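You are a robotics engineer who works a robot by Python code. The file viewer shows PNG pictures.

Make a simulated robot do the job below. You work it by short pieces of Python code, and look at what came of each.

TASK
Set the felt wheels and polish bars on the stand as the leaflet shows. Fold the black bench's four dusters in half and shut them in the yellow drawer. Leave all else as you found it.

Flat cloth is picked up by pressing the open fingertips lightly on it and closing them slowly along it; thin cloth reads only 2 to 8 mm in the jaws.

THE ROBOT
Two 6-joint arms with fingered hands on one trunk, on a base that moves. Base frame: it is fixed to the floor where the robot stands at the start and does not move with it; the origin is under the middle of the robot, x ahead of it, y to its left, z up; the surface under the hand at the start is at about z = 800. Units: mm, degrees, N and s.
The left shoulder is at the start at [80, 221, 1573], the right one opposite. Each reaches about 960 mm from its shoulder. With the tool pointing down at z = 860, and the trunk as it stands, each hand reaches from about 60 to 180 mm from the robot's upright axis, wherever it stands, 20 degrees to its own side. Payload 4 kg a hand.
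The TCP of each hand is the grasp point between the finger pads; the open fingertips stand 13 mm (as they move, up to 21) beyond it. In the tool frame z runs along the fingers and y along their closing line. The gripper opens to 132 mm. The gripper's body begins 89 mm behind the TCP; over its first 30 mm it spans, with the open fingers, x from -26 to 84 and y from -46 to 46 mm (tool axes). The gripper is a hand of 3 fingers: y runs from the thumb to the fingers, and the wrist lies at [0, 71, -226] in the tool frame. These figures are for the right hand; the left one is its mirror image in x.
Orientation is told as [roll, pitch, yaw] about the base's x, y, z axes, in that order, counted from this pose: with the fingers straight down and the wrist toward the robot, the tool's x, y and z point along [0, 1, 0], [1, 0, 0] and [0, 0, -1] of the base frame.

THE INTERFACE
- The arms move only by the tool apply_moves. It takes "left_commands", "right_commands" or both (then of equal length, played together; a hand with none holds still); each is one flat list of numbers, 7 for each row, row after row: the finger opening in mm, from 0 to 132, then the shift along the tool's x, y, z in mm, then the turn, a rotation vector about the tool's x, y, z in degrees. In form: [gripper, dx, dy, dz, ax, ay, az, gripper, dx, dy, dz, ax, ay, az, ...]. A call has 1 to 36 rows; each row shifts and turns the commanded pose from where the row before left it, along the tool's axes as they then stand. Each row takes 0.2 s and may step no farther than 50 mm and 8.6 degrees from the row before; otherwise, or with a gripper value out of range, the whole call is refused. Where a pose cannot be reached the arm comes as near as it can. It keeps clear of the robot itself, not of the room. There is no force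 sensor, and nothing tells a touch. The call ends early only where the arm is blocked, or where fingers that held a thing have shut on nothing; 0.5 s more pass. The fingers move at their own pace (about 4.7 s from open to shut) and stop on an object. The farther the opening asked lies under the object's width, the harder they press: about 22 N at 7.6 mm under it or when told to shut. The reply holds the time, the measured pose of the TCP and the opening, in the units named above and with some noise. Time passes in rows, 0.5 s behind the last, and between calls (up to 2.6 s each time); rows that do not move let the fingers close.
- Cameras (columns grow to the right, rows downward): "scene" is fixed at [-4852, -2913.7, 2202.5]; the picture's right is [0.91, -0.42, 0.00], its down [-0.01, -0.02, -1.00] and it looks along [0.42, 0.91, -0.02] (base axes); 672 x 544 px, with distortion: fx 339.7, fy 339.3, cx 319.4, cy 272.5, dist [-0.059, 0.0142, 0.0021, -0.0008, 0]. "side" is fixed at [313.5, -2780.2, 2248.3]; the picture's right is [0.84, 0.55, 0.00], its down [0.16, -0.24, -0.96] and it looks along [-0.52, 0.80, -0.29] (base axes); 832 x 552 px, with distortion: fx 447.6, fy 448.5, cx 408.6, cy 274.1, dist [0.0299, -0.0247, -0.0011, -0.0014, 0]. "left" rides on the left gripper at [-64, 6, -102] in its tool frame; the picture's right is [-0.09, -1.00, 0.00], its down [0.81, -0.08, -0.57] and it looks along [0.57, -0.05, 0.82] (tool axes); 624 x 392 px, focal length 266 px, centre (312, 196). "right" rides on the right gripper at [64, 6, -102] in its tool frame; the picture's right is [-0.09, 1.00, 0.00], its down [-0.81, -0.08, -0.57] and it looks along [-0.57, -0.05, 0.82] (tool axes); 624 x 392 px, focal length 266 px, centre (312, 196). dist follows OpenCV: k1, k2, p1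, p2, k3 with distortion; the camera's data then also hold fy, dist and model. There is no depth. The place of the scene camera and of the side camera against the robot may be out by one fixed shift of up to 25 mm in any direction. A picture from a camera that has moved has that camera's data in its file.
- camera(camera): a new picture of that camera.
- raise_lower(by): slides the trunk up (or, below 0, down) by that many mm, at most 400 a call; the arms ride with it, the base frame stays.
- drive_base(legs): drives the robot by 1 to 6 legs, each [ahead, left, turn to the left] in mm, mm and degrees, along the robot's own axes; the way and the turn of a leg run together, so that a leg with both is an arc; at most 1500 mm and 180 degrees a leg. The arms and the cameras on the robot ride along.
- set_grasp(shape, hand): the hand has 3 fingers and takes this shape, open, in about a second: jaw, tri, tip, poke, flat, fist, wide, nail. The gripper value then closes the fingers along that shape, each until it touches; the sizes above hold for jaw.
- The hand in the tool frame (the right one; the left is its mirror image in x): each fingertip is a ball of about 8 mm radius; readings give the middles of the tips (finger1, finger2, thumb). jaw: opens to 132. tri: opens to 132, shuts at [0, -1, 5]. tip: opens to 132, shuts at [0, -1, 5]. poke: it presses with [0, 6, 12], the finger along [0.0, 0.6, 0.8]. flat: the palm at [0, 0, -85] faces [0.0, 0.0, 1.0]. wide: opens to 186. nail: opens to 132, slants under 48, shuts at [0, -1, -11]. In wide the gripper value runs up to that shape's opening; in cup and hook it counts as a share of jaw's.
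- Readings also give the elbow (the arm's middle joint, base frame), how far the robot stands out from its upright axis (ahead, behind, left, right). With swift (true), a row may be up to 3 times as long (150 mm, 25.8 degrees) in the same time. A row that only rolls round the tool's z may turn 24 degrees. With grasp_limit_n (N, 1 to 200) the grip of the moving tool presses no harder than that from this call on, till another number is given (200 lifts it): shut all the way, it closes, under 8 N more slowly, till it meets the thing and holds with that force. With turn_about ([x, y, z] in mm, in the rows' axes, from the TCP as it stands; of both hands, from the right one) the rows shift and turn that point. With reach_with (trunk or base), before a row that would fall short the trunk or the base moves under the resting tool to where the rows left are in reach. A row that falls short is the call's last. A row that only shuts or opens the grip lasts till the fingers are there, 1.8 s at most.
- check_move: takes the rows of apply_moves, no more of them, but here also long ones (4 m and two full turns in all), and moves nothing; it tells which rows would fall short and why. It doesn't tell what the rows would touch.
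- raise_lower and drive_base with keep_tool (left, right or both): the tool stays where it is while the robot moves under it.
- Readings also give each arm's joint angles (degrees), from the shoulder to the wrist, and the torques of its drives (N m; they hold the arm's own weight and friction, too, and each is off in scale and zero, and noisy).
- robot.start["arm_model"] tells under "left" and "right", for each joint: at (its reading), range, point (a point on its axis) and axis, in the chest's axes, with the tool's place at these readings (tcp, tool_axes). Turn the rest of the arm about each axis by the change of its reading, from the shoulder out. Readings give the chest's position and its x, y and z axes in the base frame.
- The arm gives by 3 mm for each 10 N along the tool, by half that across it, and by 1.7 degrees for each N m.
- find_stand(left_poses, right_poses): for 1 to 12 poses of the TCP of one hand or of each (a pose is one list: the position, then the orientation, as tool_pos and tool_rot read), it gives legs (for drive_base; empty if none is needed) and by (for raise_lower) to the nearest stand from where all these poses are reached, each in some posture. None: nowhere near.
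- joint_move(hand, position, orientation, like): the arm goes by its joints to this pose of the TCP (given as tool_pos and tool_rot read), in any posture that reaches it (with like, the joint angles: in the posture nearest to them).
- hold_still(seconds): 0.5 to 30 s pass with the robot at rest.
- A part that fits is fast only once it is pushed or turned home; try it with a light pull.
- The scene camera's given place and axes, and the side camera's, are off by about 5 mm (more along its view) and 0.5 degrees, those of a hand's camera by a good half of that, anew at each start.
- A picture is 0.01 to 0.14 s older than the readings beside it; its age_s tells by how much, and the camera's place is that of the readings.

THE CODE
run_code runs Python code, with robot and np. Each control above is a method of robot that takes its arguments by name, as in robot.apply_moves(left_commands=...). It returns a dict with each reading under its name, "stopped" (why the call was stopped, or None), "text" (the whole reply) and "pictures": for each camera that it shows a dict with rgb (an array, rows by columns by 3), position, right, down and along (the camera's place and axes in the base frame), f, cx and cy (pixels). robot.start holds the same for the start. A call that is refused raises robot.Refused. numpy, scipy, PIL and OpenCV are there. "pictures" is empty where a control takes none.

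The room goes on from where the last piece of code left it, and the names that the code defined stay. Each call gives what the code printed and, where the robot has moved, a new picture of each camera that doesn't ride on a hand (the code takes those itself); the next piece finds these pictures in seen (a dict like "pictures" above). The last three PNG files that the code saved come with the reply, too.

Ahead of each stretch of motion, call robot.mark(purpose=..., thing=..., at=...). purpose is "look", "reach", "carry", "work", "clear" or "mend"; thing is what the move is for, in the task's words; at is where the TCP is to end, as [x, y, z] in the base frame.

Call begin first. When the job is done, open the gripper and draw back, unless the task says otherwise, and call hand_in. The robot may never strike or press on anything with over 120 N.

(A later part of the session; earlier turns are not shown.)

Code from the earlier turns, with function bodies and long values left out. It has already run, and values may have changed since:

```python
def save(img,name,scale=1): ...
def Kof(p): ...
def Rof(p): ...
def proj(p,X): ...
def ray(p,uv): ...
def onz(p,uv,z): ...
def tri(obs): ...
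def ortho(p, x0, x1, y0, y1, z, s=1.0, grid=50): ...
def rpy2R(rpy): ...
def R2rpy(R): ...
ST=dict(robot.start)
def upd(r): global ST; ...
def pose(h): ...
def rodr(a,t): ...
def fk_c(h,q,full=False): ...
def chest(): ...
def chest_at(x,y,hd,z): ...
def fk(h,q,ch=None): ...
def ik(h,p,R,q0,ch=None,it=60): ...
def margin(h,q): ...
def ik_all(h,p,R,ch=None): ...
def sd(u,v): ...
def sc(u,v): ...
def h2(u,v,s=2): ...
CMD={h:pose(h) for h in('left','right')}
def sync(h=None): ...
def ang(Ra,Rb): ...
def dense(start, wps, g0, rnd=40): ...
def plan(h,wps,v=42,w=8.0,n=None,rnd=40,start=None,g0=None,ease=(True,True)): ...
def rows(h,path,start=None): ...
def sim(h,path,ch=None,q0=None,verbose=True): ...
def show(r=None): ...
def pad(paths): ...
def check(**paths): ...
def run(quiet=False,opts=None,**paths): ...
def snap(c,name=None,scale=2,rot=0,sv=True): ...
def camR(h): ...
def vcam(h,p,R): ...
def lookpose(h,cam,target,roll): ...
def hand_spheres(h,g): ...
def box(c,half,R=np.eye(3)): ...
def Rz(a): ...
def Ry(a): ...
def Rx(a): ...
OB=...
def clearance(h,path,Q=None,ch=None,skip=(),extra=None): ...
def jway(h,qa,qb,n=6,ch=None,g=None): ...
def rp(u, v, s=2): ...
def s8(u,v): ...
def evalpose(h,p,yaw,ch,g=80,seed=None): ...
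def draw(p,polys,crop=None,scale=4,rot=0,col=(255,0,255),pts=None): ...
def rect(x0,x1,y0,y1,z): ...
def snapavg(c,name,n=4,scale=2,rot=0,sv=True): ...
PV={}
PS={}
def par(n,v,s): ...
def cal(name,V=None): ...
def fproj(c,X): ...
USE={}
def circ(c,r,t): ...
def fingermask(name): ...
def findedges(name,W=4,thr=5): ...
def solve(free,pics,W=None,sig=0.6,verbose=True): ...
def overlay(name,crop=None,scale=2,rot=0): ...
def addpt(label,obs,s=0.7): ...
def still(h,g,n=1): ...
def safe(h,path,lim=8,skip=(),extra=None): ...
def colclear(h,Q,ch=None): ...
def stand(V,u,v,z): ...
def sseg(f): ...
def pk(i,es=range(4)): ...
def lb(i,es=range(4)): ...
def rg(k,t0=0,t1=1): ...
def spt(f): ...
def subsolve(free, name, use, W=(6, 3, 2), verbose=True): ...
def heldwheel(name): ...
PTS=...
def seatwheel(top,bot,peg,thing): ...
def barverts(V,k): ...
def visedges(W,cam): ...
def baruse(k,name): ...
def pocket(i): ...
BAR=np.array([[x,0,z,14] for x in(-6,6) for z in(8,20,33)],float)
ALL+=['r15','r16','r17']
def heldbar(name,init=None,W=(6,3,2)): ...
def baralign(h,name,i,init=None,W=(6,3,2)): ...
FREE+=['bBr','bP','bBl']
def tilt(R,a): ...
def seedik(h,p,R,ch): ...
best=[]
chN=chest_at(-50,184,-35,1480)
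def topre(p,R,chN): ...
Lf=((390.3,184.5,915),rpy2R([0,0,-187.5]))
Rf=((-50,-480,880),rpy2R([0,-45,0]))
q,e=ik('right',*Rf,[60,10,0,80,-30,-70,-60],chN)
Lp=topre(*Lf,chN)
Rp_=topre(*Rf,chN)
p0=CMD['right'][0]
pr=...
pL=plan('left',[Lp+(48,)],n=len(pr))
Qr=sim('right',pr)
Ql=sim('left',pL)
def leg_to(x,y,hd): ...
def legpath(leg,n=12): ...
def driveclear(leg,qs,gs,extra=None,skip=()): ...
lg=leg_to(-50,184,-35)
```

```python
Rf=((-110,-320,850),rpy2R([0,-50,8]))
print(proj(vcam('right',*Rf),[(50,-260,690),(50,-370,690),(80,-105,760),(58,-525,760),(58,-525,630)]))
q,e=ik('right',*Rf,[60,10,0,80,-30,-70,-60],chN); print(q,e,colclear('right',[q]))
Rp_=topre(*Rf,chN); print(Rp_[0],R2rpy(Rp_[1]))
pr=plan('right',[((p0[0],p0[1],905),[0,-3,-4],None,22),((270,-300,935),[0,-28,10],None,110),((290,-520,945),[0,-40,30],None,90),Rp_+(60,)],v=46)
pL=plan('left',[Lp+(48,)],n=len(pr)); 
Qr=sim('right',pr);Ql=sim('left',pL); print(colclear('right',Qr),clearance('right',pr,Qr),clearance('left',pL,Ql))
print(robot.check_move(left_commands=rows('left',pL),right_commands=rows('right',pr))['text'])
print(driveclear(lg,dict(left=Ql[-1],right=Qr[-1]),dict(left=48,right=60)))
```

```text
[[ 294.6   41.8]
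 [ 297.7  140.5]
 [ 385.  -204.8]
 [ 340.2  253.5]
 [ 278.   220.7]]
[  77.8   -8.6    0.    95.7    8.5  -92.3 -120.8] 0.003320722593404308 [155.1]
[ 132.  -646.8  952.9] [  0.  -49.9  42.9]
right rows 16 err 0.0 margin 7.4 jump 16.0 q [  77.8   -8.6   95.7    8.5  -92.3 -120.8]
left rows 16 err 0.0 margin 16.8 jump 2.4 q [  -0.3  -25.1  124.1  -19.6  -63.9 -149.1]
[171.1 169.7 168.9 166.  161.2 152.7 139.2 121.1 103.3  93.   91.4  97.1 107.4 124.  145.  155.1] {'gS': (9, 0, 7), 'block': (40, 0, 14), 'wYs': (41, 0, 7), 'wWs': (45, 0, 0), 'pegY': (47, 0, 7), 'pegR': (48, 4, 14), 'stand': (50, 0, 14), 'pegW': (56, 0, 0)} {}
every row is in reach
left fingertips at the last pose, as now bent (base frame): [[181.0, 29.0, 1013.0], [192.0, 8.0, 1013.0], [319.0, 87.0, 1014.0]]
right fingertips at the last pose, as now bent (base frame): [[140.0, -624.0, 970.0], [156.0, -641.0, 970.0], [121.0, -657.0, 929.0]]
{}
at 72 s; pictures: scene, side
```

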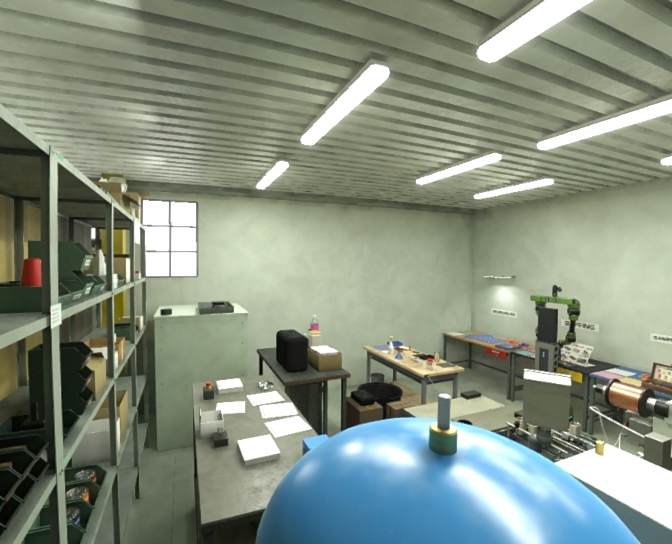

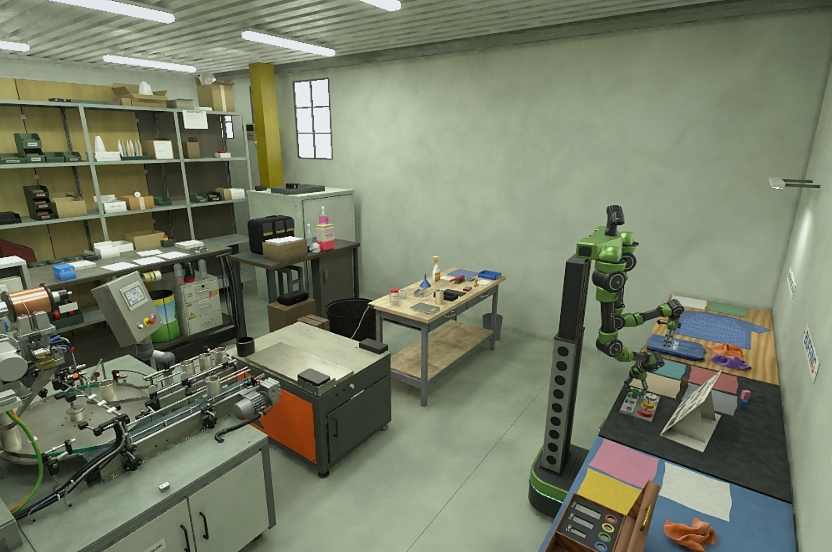

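```python
robot.mark(purpose='clear',thing='green polish bar',at=Rp_[0].tolist())
run(left=pL,right=pr)
snapavg('left','l3',sv=False)
robot.mark(purpose='reach',thing='brown polish bar',at=[390.3,184.5,846])
lg=leg_to(-50,184,-35)
r=upd(robot.drive_base(legs=[lg])); sync(); show(); print(r['text'][-200:])
snapavg('left','l4'); snapavg('right','r23')
```

```text
left [251.6, 52.1, 1018.0] [0.0, -0.1, -152.3] open 47.6 cmd err [-1.6 -1.2  0.8] 0.3 q [  -0.2  -25.4  124.4  -19.5  -63.9 -149.1]
right [133.1, -647.4, 952.8] [0.1, -49.8, 43.0] open 59.8 cmd err [ 1.1 -0.6 -0.1] 0.2 q [  77.5   -8.7   96.1    8.4  -92.4 -120.7]
t 77.1 base [-107.8, -199.4, -0.1] chest [-107.7, -200.7, 1582.9] stopped None
left [381.9, 186.2, 1018.9] [-0.1, -0.1, 174.1] open 47.6 cmd err [0. 0. 0.] 0.0 q [   0.   -25.4  124.5  -19.4  -63.9 -149.2]
right [-104.2, -331.3, 951.9] [0.2, -49.9, 9.4] open 59.9 cmd err [0. 0. 0.] 0.0 q [  77.6   -8.8   96.1    8.4  -92.4 -120.8]
t 79.8 base [-54.8, 173.5, -33.6] chest [-58.1, 172.9, 1582.9] stopped None
ading: [-54.8, 173.5, -33.6]
stands out: [430.0, 290.0, 330.0, 590.0]
chest position: [-58.1, 172.9, 1582.9]
chest axes: [[0.8326, -0.5538, -0.0008], [0.5538, 0.8326, 0.0024], [-0.0007, -0.0025, 1.0]]
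at 80 s; pictures: scene, side, l4.png, r23.png
```

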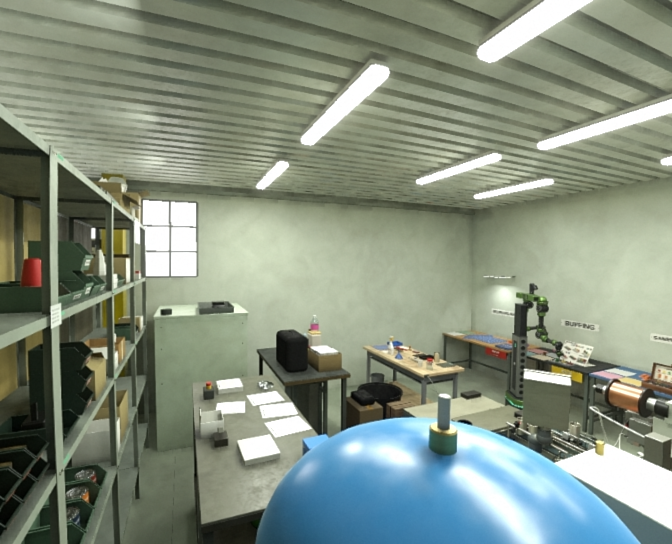

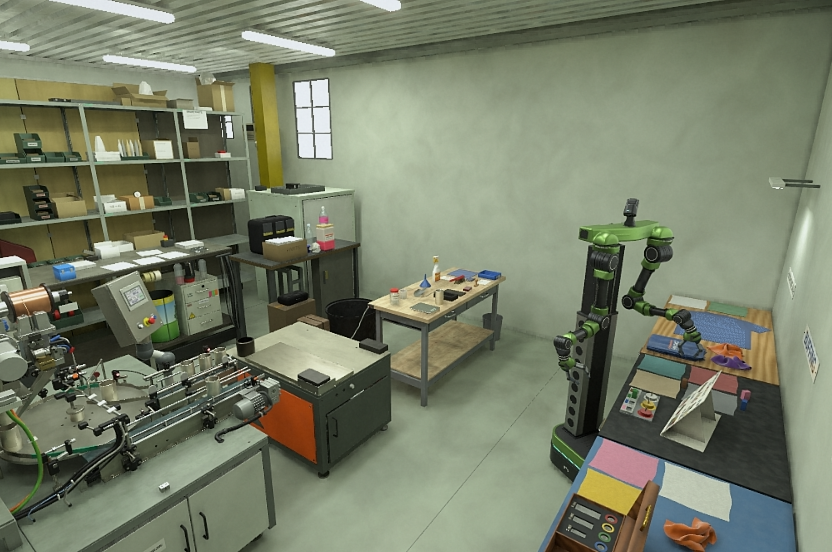

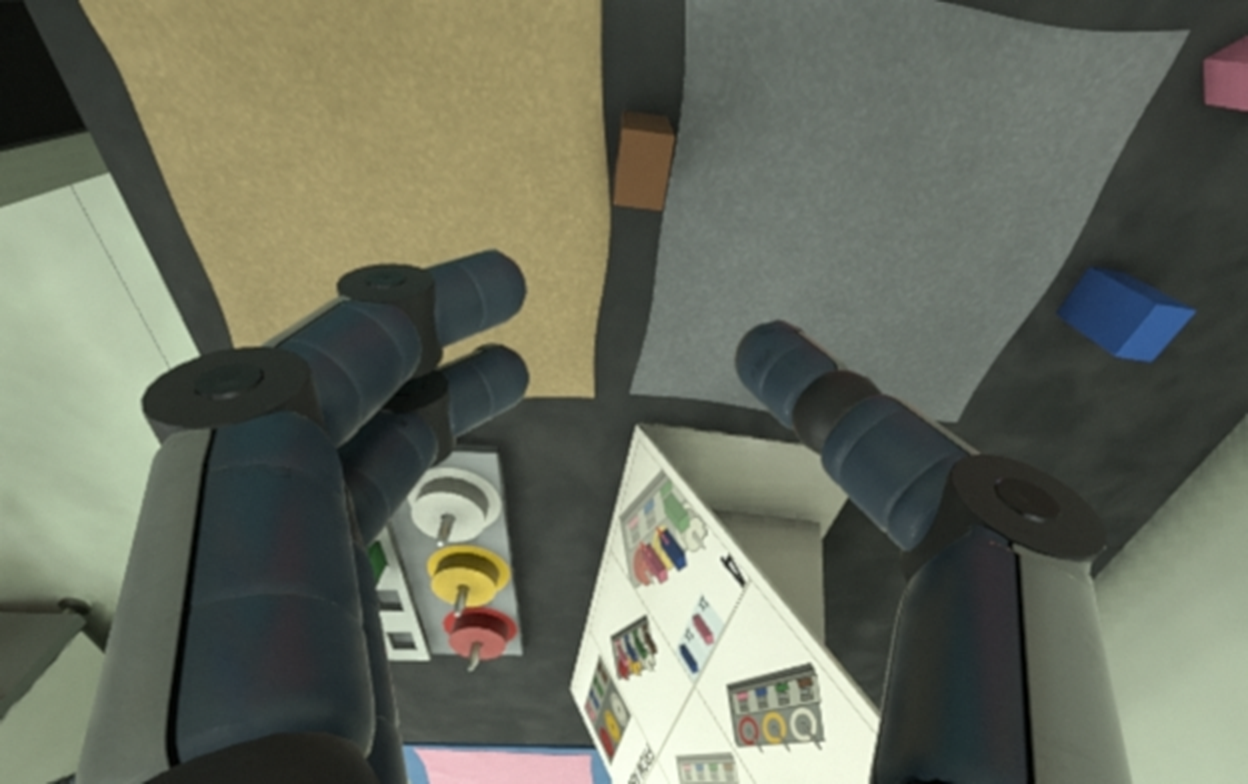

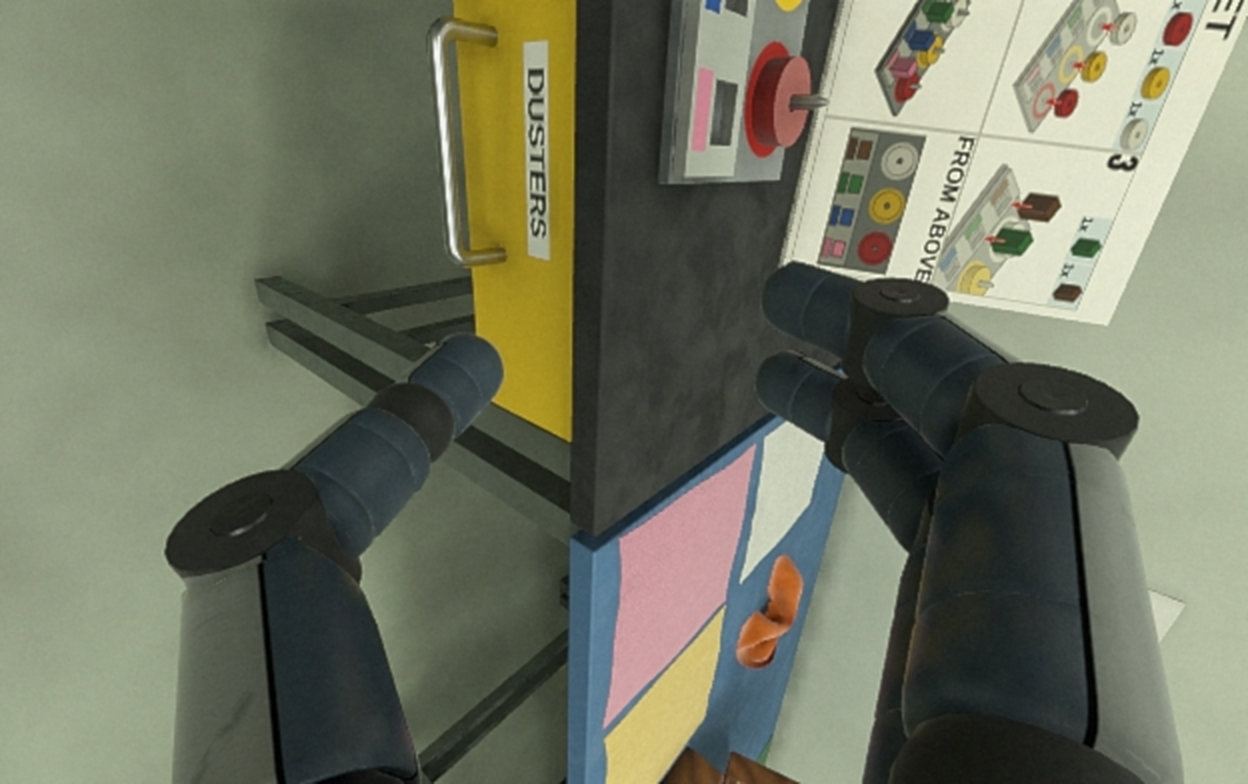

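```python
upd(robot.raise_lower(by=-103)); sync(); show()
snapavg('left','l5',sv=False); snapavg('right','r24')
for n in('l4','l5'): cal(n)
USE['l4']=baruse('Br','l4')+baruse('Bl','l4')+baruse('P','l4'); USE['l5']=baruse('Br','l5')
PTS+=[('l4',lambda V:V['tanc1'],np.array(h2(595,398)),0.7),('l4',lambda V:V['greyc'],np.array(h2(631,394)),0.7),('l4',lambda V:V['leafBL'],np.array(h2(637,425)),1.2),('l4',lambda V:V['leafBR'],np.array(h2(570,688)),1.2)]
ALL+=['l4','l5']
solve(FREE,ALL,W=[5,3,2],verbose=False); print({k:np.round(PV[k],2).tolist() for k in ['ct_left','cr_left','zt','st','sz','bdim','bBr','bP','bBl','pt_l4','pr_l4','pt_l5']})
save(overlay('l5'),'a.png'); save(overlay('l4'),'b.png')
```

```text
left [383.4, 188.4, 916.4] [0.0, -0.1, 174.1] open 47.6 cmd err [0. 0. 0.] 0.0 q [   0.   -25.4  124.6  -19.4  -64.  -149.3]
right [-103.0, -329.3, 850.3] [0.1, -49.8, 9.5] open 59.9 cmd err [0. 0. 0.] 0.0 q [  77.5   -8.8   96.2    8.4  -92.5 -120.7]
t 81.5 base [-54.7, 173.7, -33.6] chest [-56.5, 176.0, 1480.1] stopped None
{'ct_left': [3.12, 2.16, 3.91], 'cr_left': [0.68, -0.22, -0.1], 'zt': [801.2], 'st': [232.06, -176.75, -3.3], 'sz': [10.37, 19.84], 'bdim': [11.99, 16.95, 52.28], 'bBr': [389.51, 184.94, -7.23], 'bP': [693.66, 222.24, -56.85], 'bBl': [679.44, 94.32, -10.46], 'pt_l4': [0.34, 0.15, -0.37], 'pr_l4': [-0.01, 0.06, -0.01], 'pt_l5': [0.45, 0.16, -0.11]}
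at 82 s; pictures: scene, side, r24.png, a.png, b.png
```

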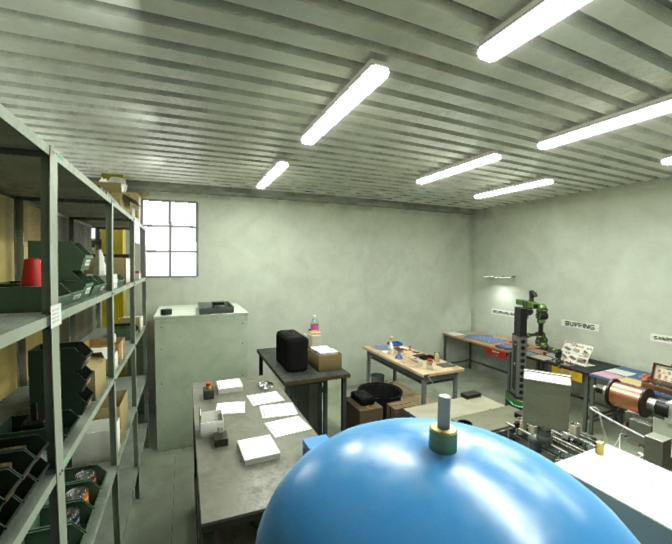

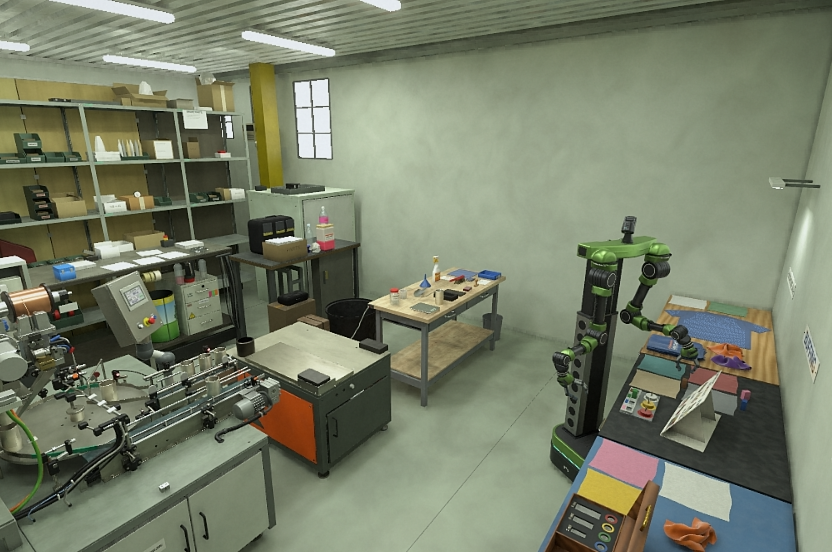

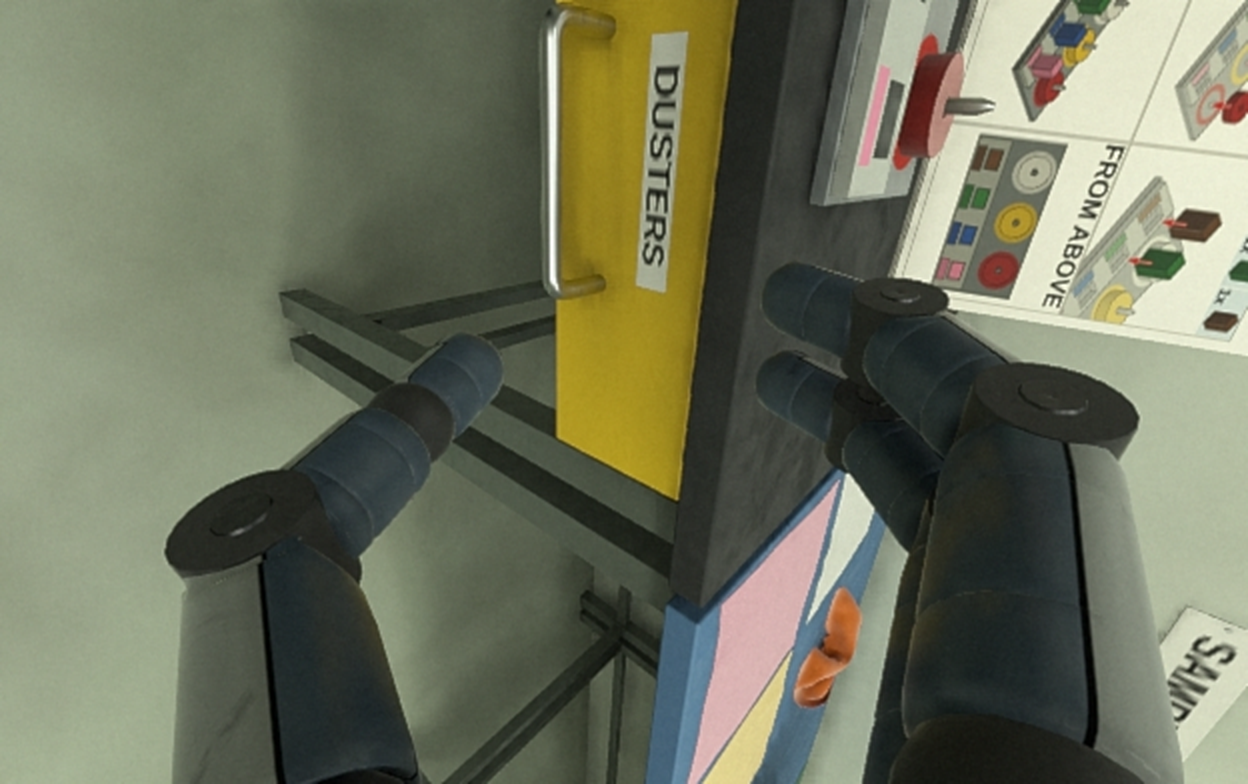

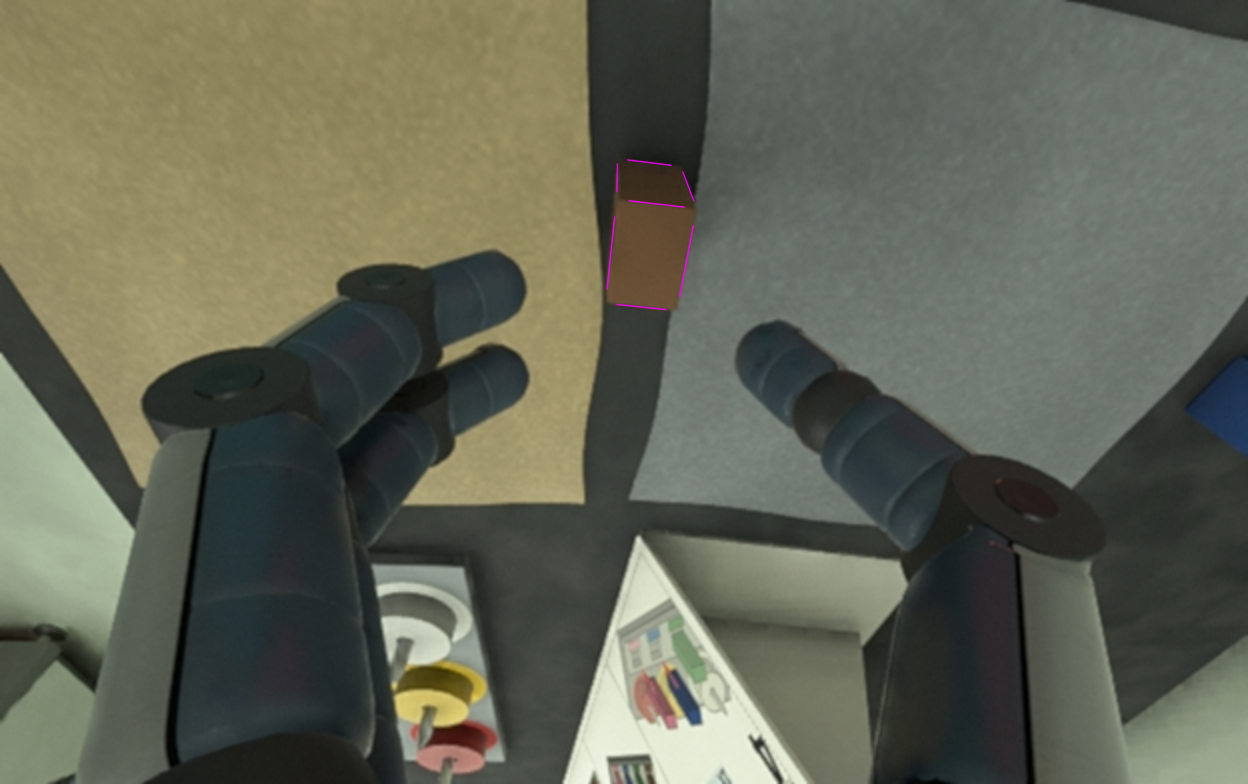

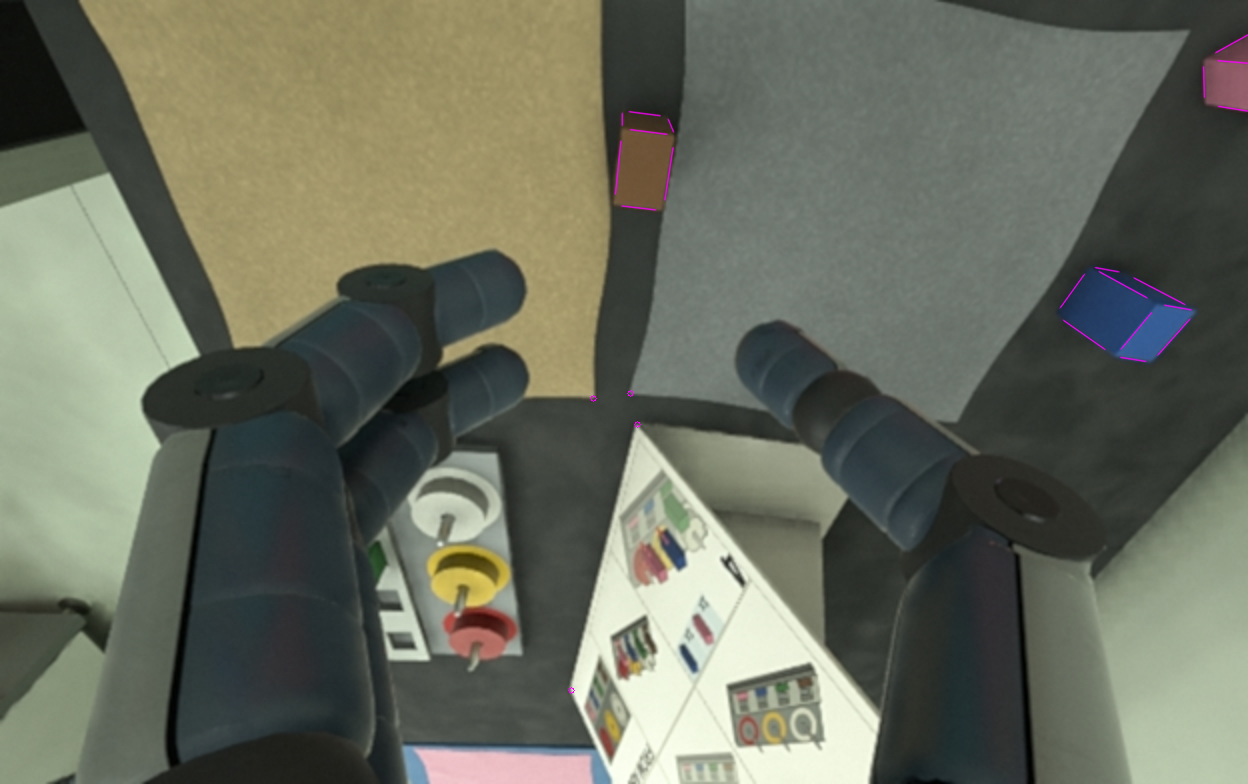

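```python
b=PV['bBr']; Rg=rpy2R([0,0,b[2]-180]); pg=np.array([b[0],b[1],846.])
pa=plan('left',[((b[0],b[1],878),Rg,44,12),(pg,Rg,44)],v=26)
if safe('left',pa,lim=5,skip=('table',)):
    run(left=pa); snapavg('left','l6',sv=False); cal('l6')
    Wv,im=heldbar('l6',W=(8,4,2)); save(im,'a.png'); print(Wv[:4].mean(0),Wv[4:].mean(0))
```

```text
left rows 4 err 0.0 margin 23.0 jump 4.3 q [   0.3  -23.7  111.6  -20.8  -52.9 -146.6]
{'brown': (10, 3, 14)}
left [389.0, 184.8, 845.2] [-0.1, -0.1, 173.0] open 44.3 cmd err [-0.5 -0.1 -0.8] 0.3 q [   0.3  -23.8  111.6  -20.9  -53.  -146.3]
right [-103.1, -329.2, 849.6] [0.1, -49.8, 9.5] open 59.9 cmd err [-0.1  0.1 -0.7] 0.0 q [  77.5   -8.7   96.     8.4  -92.3 -120.8]
t 83.1 base [-54.7, 173.7, -33.6] chest [-56.7, 176.0, 1480.1] stopped None
{'hb': [0.76, -0.3, -7.31, -0.06, -0.08, 0.6]} sd [0.2 0.1 0.3 0.3 0.2 0.3] n 95 med 0.14
[389.1 184.2 800.2] [389.2 184.  852.5]
at 83 s; pictures: scene, side, a.png
```

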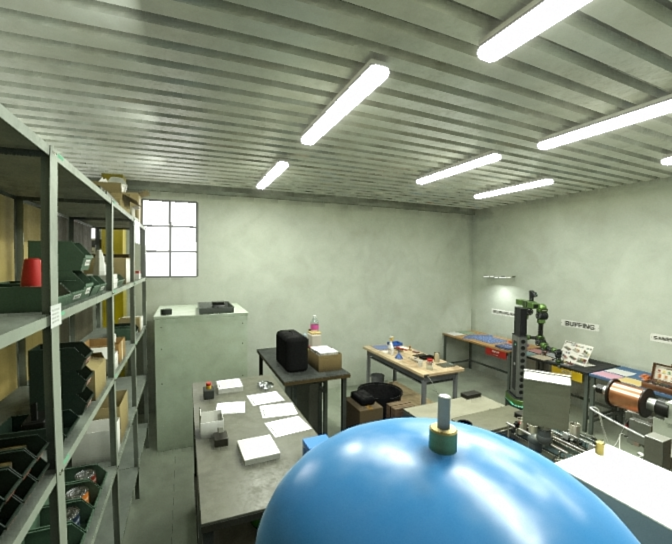

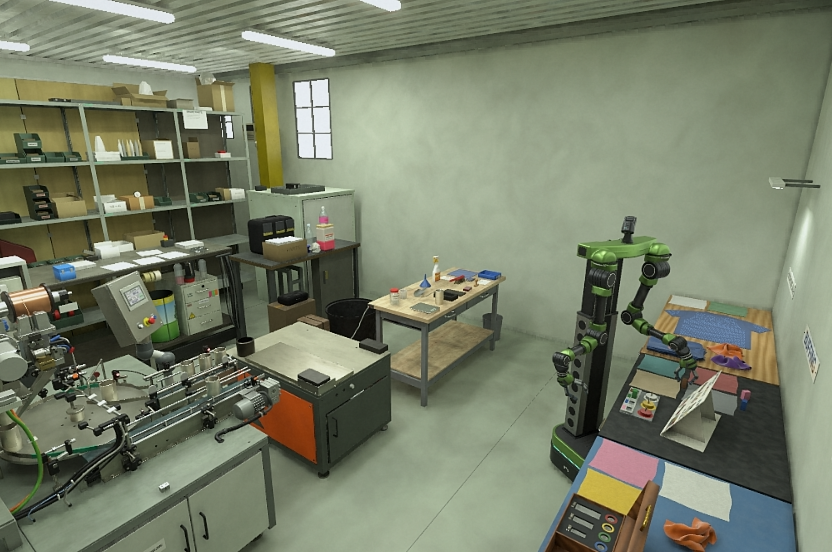

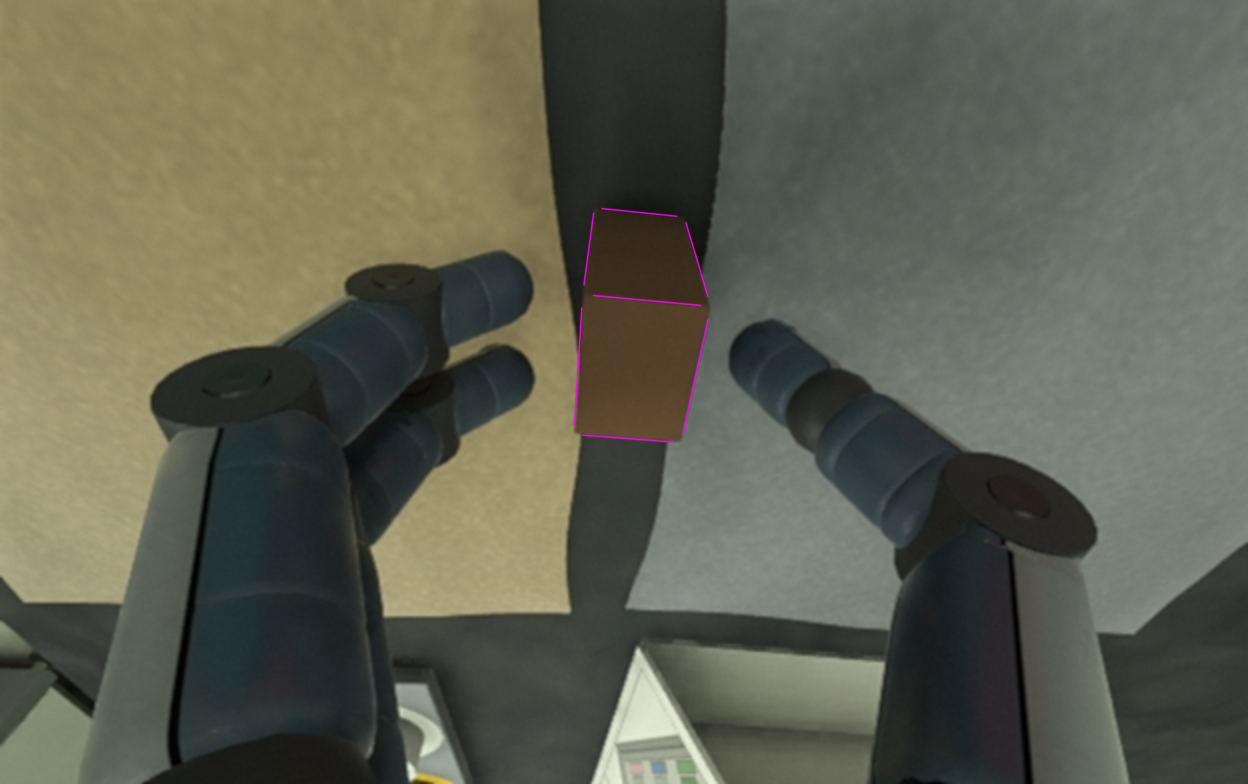

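```python
USE['l6']=baruse('Br','l6'); ALL.append('l6')
run(left=still('left',16),opts=dict(grasp_limit_n=14),quiet=True); print(ST['left_opening'],ST['left_fingertips'])
snapavg('left','l7',sv=False); cal('l7'); Wv,im=heldbar('l7',W=(8,4,2)); HB=PV['hb'].copy()
OB.pop('brown'); k=pocket(0); Rk=rpy2R([0,0,PV['st'][2]-180])
pb=plan('left',[((b[0]-3,b[1]-3,878),None,None,22),((190,20,884),Rk,None,60),((k[0],k[1],877),Rk)],v=44)
robot.mark(purpose='carry',thing='brown polish bar',at=[float(k[0]),float(k[1]),856])
if np.abs(HB[3:]).max()<4 and safe('left',pb,lim=5,extra=BAR,skip=('table',)):
    run(left=pb); snapavg('left','l8')
```

```text
23.1 [[-12.2, 17.7, 3.7], [11.9, 18.5, 5.1], [-0.2, -17.9, 2.5]]
{'hb': [0.39, 1.4, -7.98, 2.42, 0.2, 0.48]} sd [0.2 0.1 0.3 0.3 0.2 0.4] n 95 med 0.12
left rows 10 err 0.0 margin 18.4 jump 11.3 q [-62.9  -0.3  96.2 -40.2 -96.6 -91.3]
{'block': (7, 9, 31), 'stand': (17, 9, 31), 'wWs': (34, 8, 34), 'gS': (35, 9, 33), 'pegW': (53, 9, 14)}
left [158.1, -65.1, 876.3] [0.0, -0.2, 176.7] open 22.9 cmd err [-0.7 -0.4 -0.7] 0.2 q [-63.   -0.5  96.4 -40.1 -96.6 -91.2]
right [-103.0, -329.5, 849.4] [0.1, -49.8, 9.5] open 59.9 cmd err [ 0.  -0.2 -0.9] 0.0 q [  77.5   -8.8   96.1    8.4  -92.3 -120.7]
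t 86.6 base [-54.7, 173.7, -33.6] chest [-56.8, 175.2, 1480.1] stopped None
at 87 s; pictures: scene, side, l8.png
```

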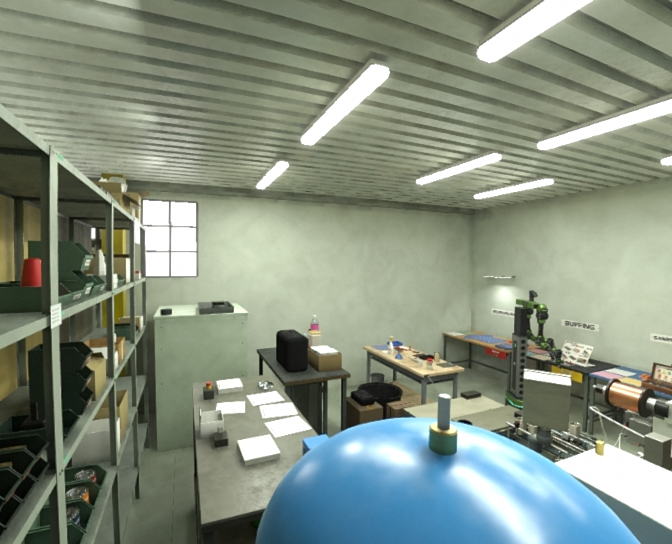

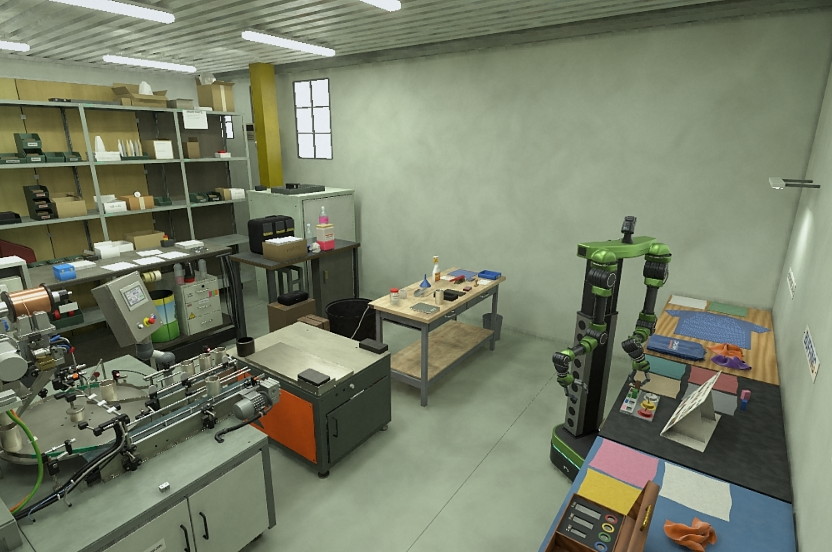

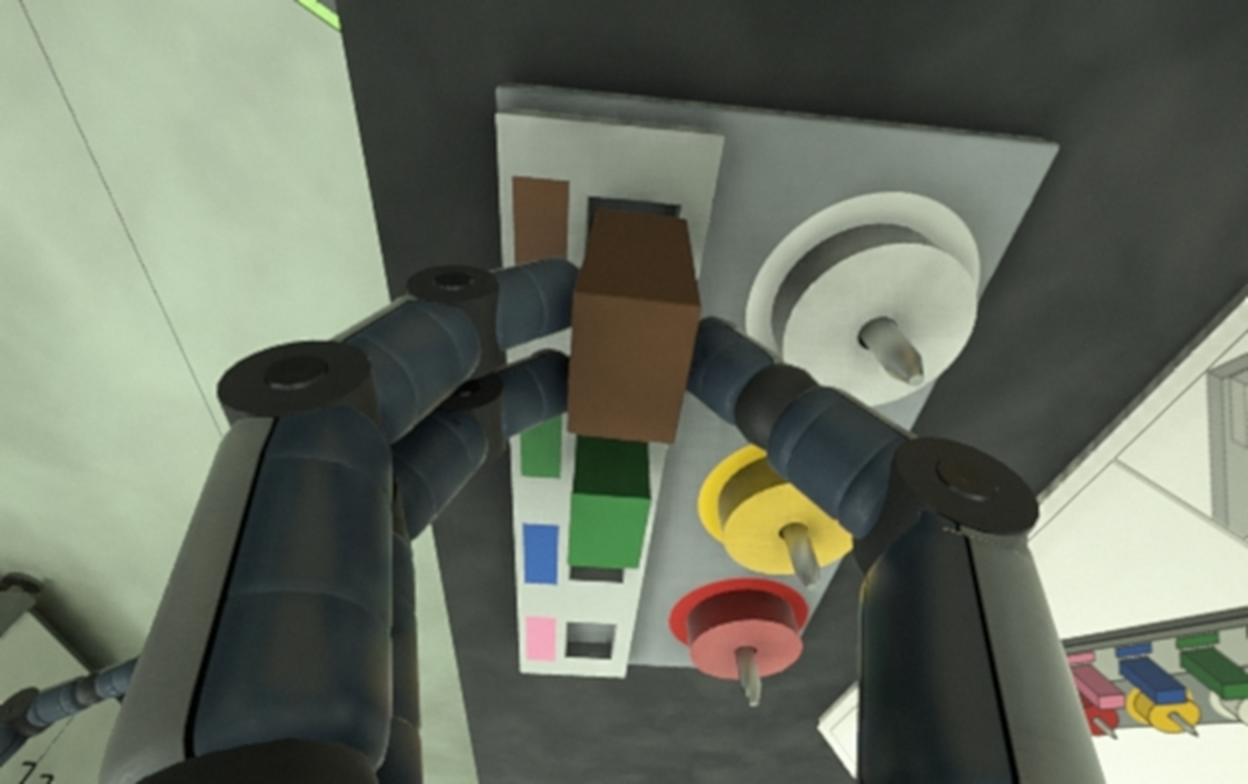

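```python
def loose(n,s=1.5): cal(n); PS['pt_'+n][:]=s; PS['pr_'+n][:]=0.2
loose('l8')
USE['l8']=[('pk03',0.1,0.9,10),('lb03',.1,.9,8),('lb00',.05,.5,6),('lb02',.5,.95,6)]+pk(3)+lb(2)+lb(3)+[('blk',.01,.12,8),('blk',.65,.98,8),('blknear',.02,.2,10),('blknear',.5,.98,10),('roW',0.08,0.5,20),('roY',0.32,0.55,8)]
ALL.append('l8'); solve(FREE,ALL,W=[4,2,2],verbose=False); print({k:np.round(PV[k],2).tolist() for k in ['ct_left','cr_left','zt','st','sz','bdim','pt_l8','pr_l8']})
f,Rn,im,off=baralign('left','l8',0,init=HB,W=(2,1.5)); save(im,'a.png'); HB=PV['hb'].copy()
```

```text
{'ct_left': [2.67, 2.03, 3.66], 'cr_left': [0.73, -0.2, -0.11], 'zt': [801.25], 'st': [232.0, -176.86, -3.29], 'sz': [10.51, 19.96], 'bdim': [11.97, 16.95, 52.29], 'pt_l8': [0.89, 2.13, -0.02], 'pr_l8': [0.12, -0.12, -0.11]}
{'hb': [0.25, 1.1, -8.25, 2.68, 0.49, 0.38]} sd [0.2 0.1 0.3 0.3 0.2 0.4] n 92 med 0.13
bottom-pocket (u,v,z) [1.33, 1.18, 11.08] tilt [-2.5  0.5] dyaw 0.4
at 87 s; pictures: a.png
```

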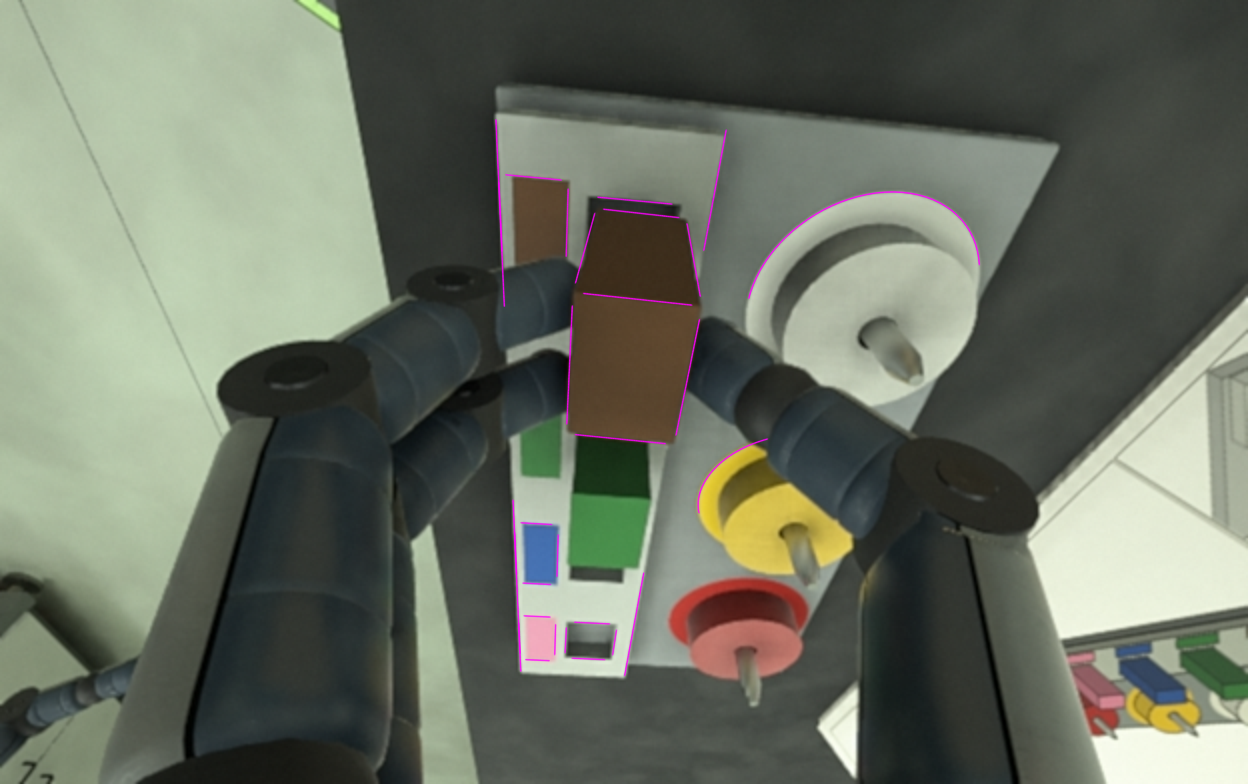

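```python
print(PV['lab'],PV['plate']); par('lab',[-98.3,-114,21.9],0.15)
solve(FREE,ALL,W=[1.5,1.5],verbose=False); print({k:np.round(PV[k],2).tolist() for k in ['ct_left','cr_left','ct_right','zt','st','sz','bdim','pock','lab','plate','pt_l8','pr_l8']})
f,Rn,im,off=baralign('left','l8',0,init=HB,W=(1.5,1.5)); HB=PV['hb'].copy()
run(left=plan('left',[(f(7),Rn,None,1),(f(3),Rn)],v=4))
def local(name,use):
    loose(name); USE[name]=use; solve([],[name],W=[3,2,1.5],verbose=False); print(name,PV['pt_'+name],np.round(PV['pr_'+name],2).tolist())
snapavg('left','l9',sv=False); loose('l9'); PV['pt_l9'][:]=PV['pt_l8']; PV['pr_l9'][:]=PV['pr_l8']; local('l9',USE['l8'][1:])
f,Rn,im,off=baralign('left','l9',0,init=HB,W=(1.2,1.2)); save(im,'a.png'); save(draw(cal('l9'),[],(250,80,390,180),8),'b.png')
```

```text
[ -98.4 -117.4   21.8] [  40.5  148.9  -57.7 -117.4]
{'ct_left': [2.74, 1.98, 3.9], 'cr_left': [0.72, -0.19, -0.1], 'ct_right': [0.75, -1.37, 1.87], 'zt': [801.22], 'st': [232.06, -176.84, -3.3], 'sz': [10.23, 19.63], 'bdim': [11.96, 16.95, 52.16], 'pock': [-79.59, 71.76, 13.14, 18.15], 'lab': [-98.36, -114.06, 21.84], 'plate': [40.5, 148.92, -57.76, -117.56], 'pt_l8': [0.82, 2.2, 0.28], 'pr_l8': [0.06, -0.12, -0.13]}
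{'hb': [0.2, 1.07, -7.96, 2.68, 0.4, 0.37]} sd [0.2 0.1 0.3 0.3 0.2 0.4] n 92 med 0.14
bottom-pocket (u,v,z) [1.21, 1.32, 11.58] tilt [-2.5  0.4] dyaw 0.4
left [158.7, -67.4, 868.0] [-0.6, -2.5, 177.2] open 22.5 cmd err [-0.7 -1.1 -0.4] 0.2 q [-61.5   0.2  94.7 -37.6 -95.7 -91.6]
right [-103.2, -329.8, 849.1] [0.2, -49.8, 9.4] open 59.9 cmd err [-0.2 -0.5 -1.2] 0.1 q [  77.5   -8.7   96.     8.4  -92.3 -120.8]
t 87.8 base [-54.7, 173.7, -33.6] chest [-56.8, 174.9, 1480.1] stopped None
l9 [0.7 2.3 0.3] [0.07, -0.14, -0.13]
{'hb': [0.26, 0.69, -7.98, 2.33, 0.27, 0.39]} sd [0.2 0.1 0.3 0.4 0.2 0.5] n 72 med 0.14
bottom-pocket (u,v,z) [0.09, -0.36, 3.31] tilt [ 0.2 -0.3] dyaw -0.1
at 88 s; pictures: scene, side, a.png, b.png
```

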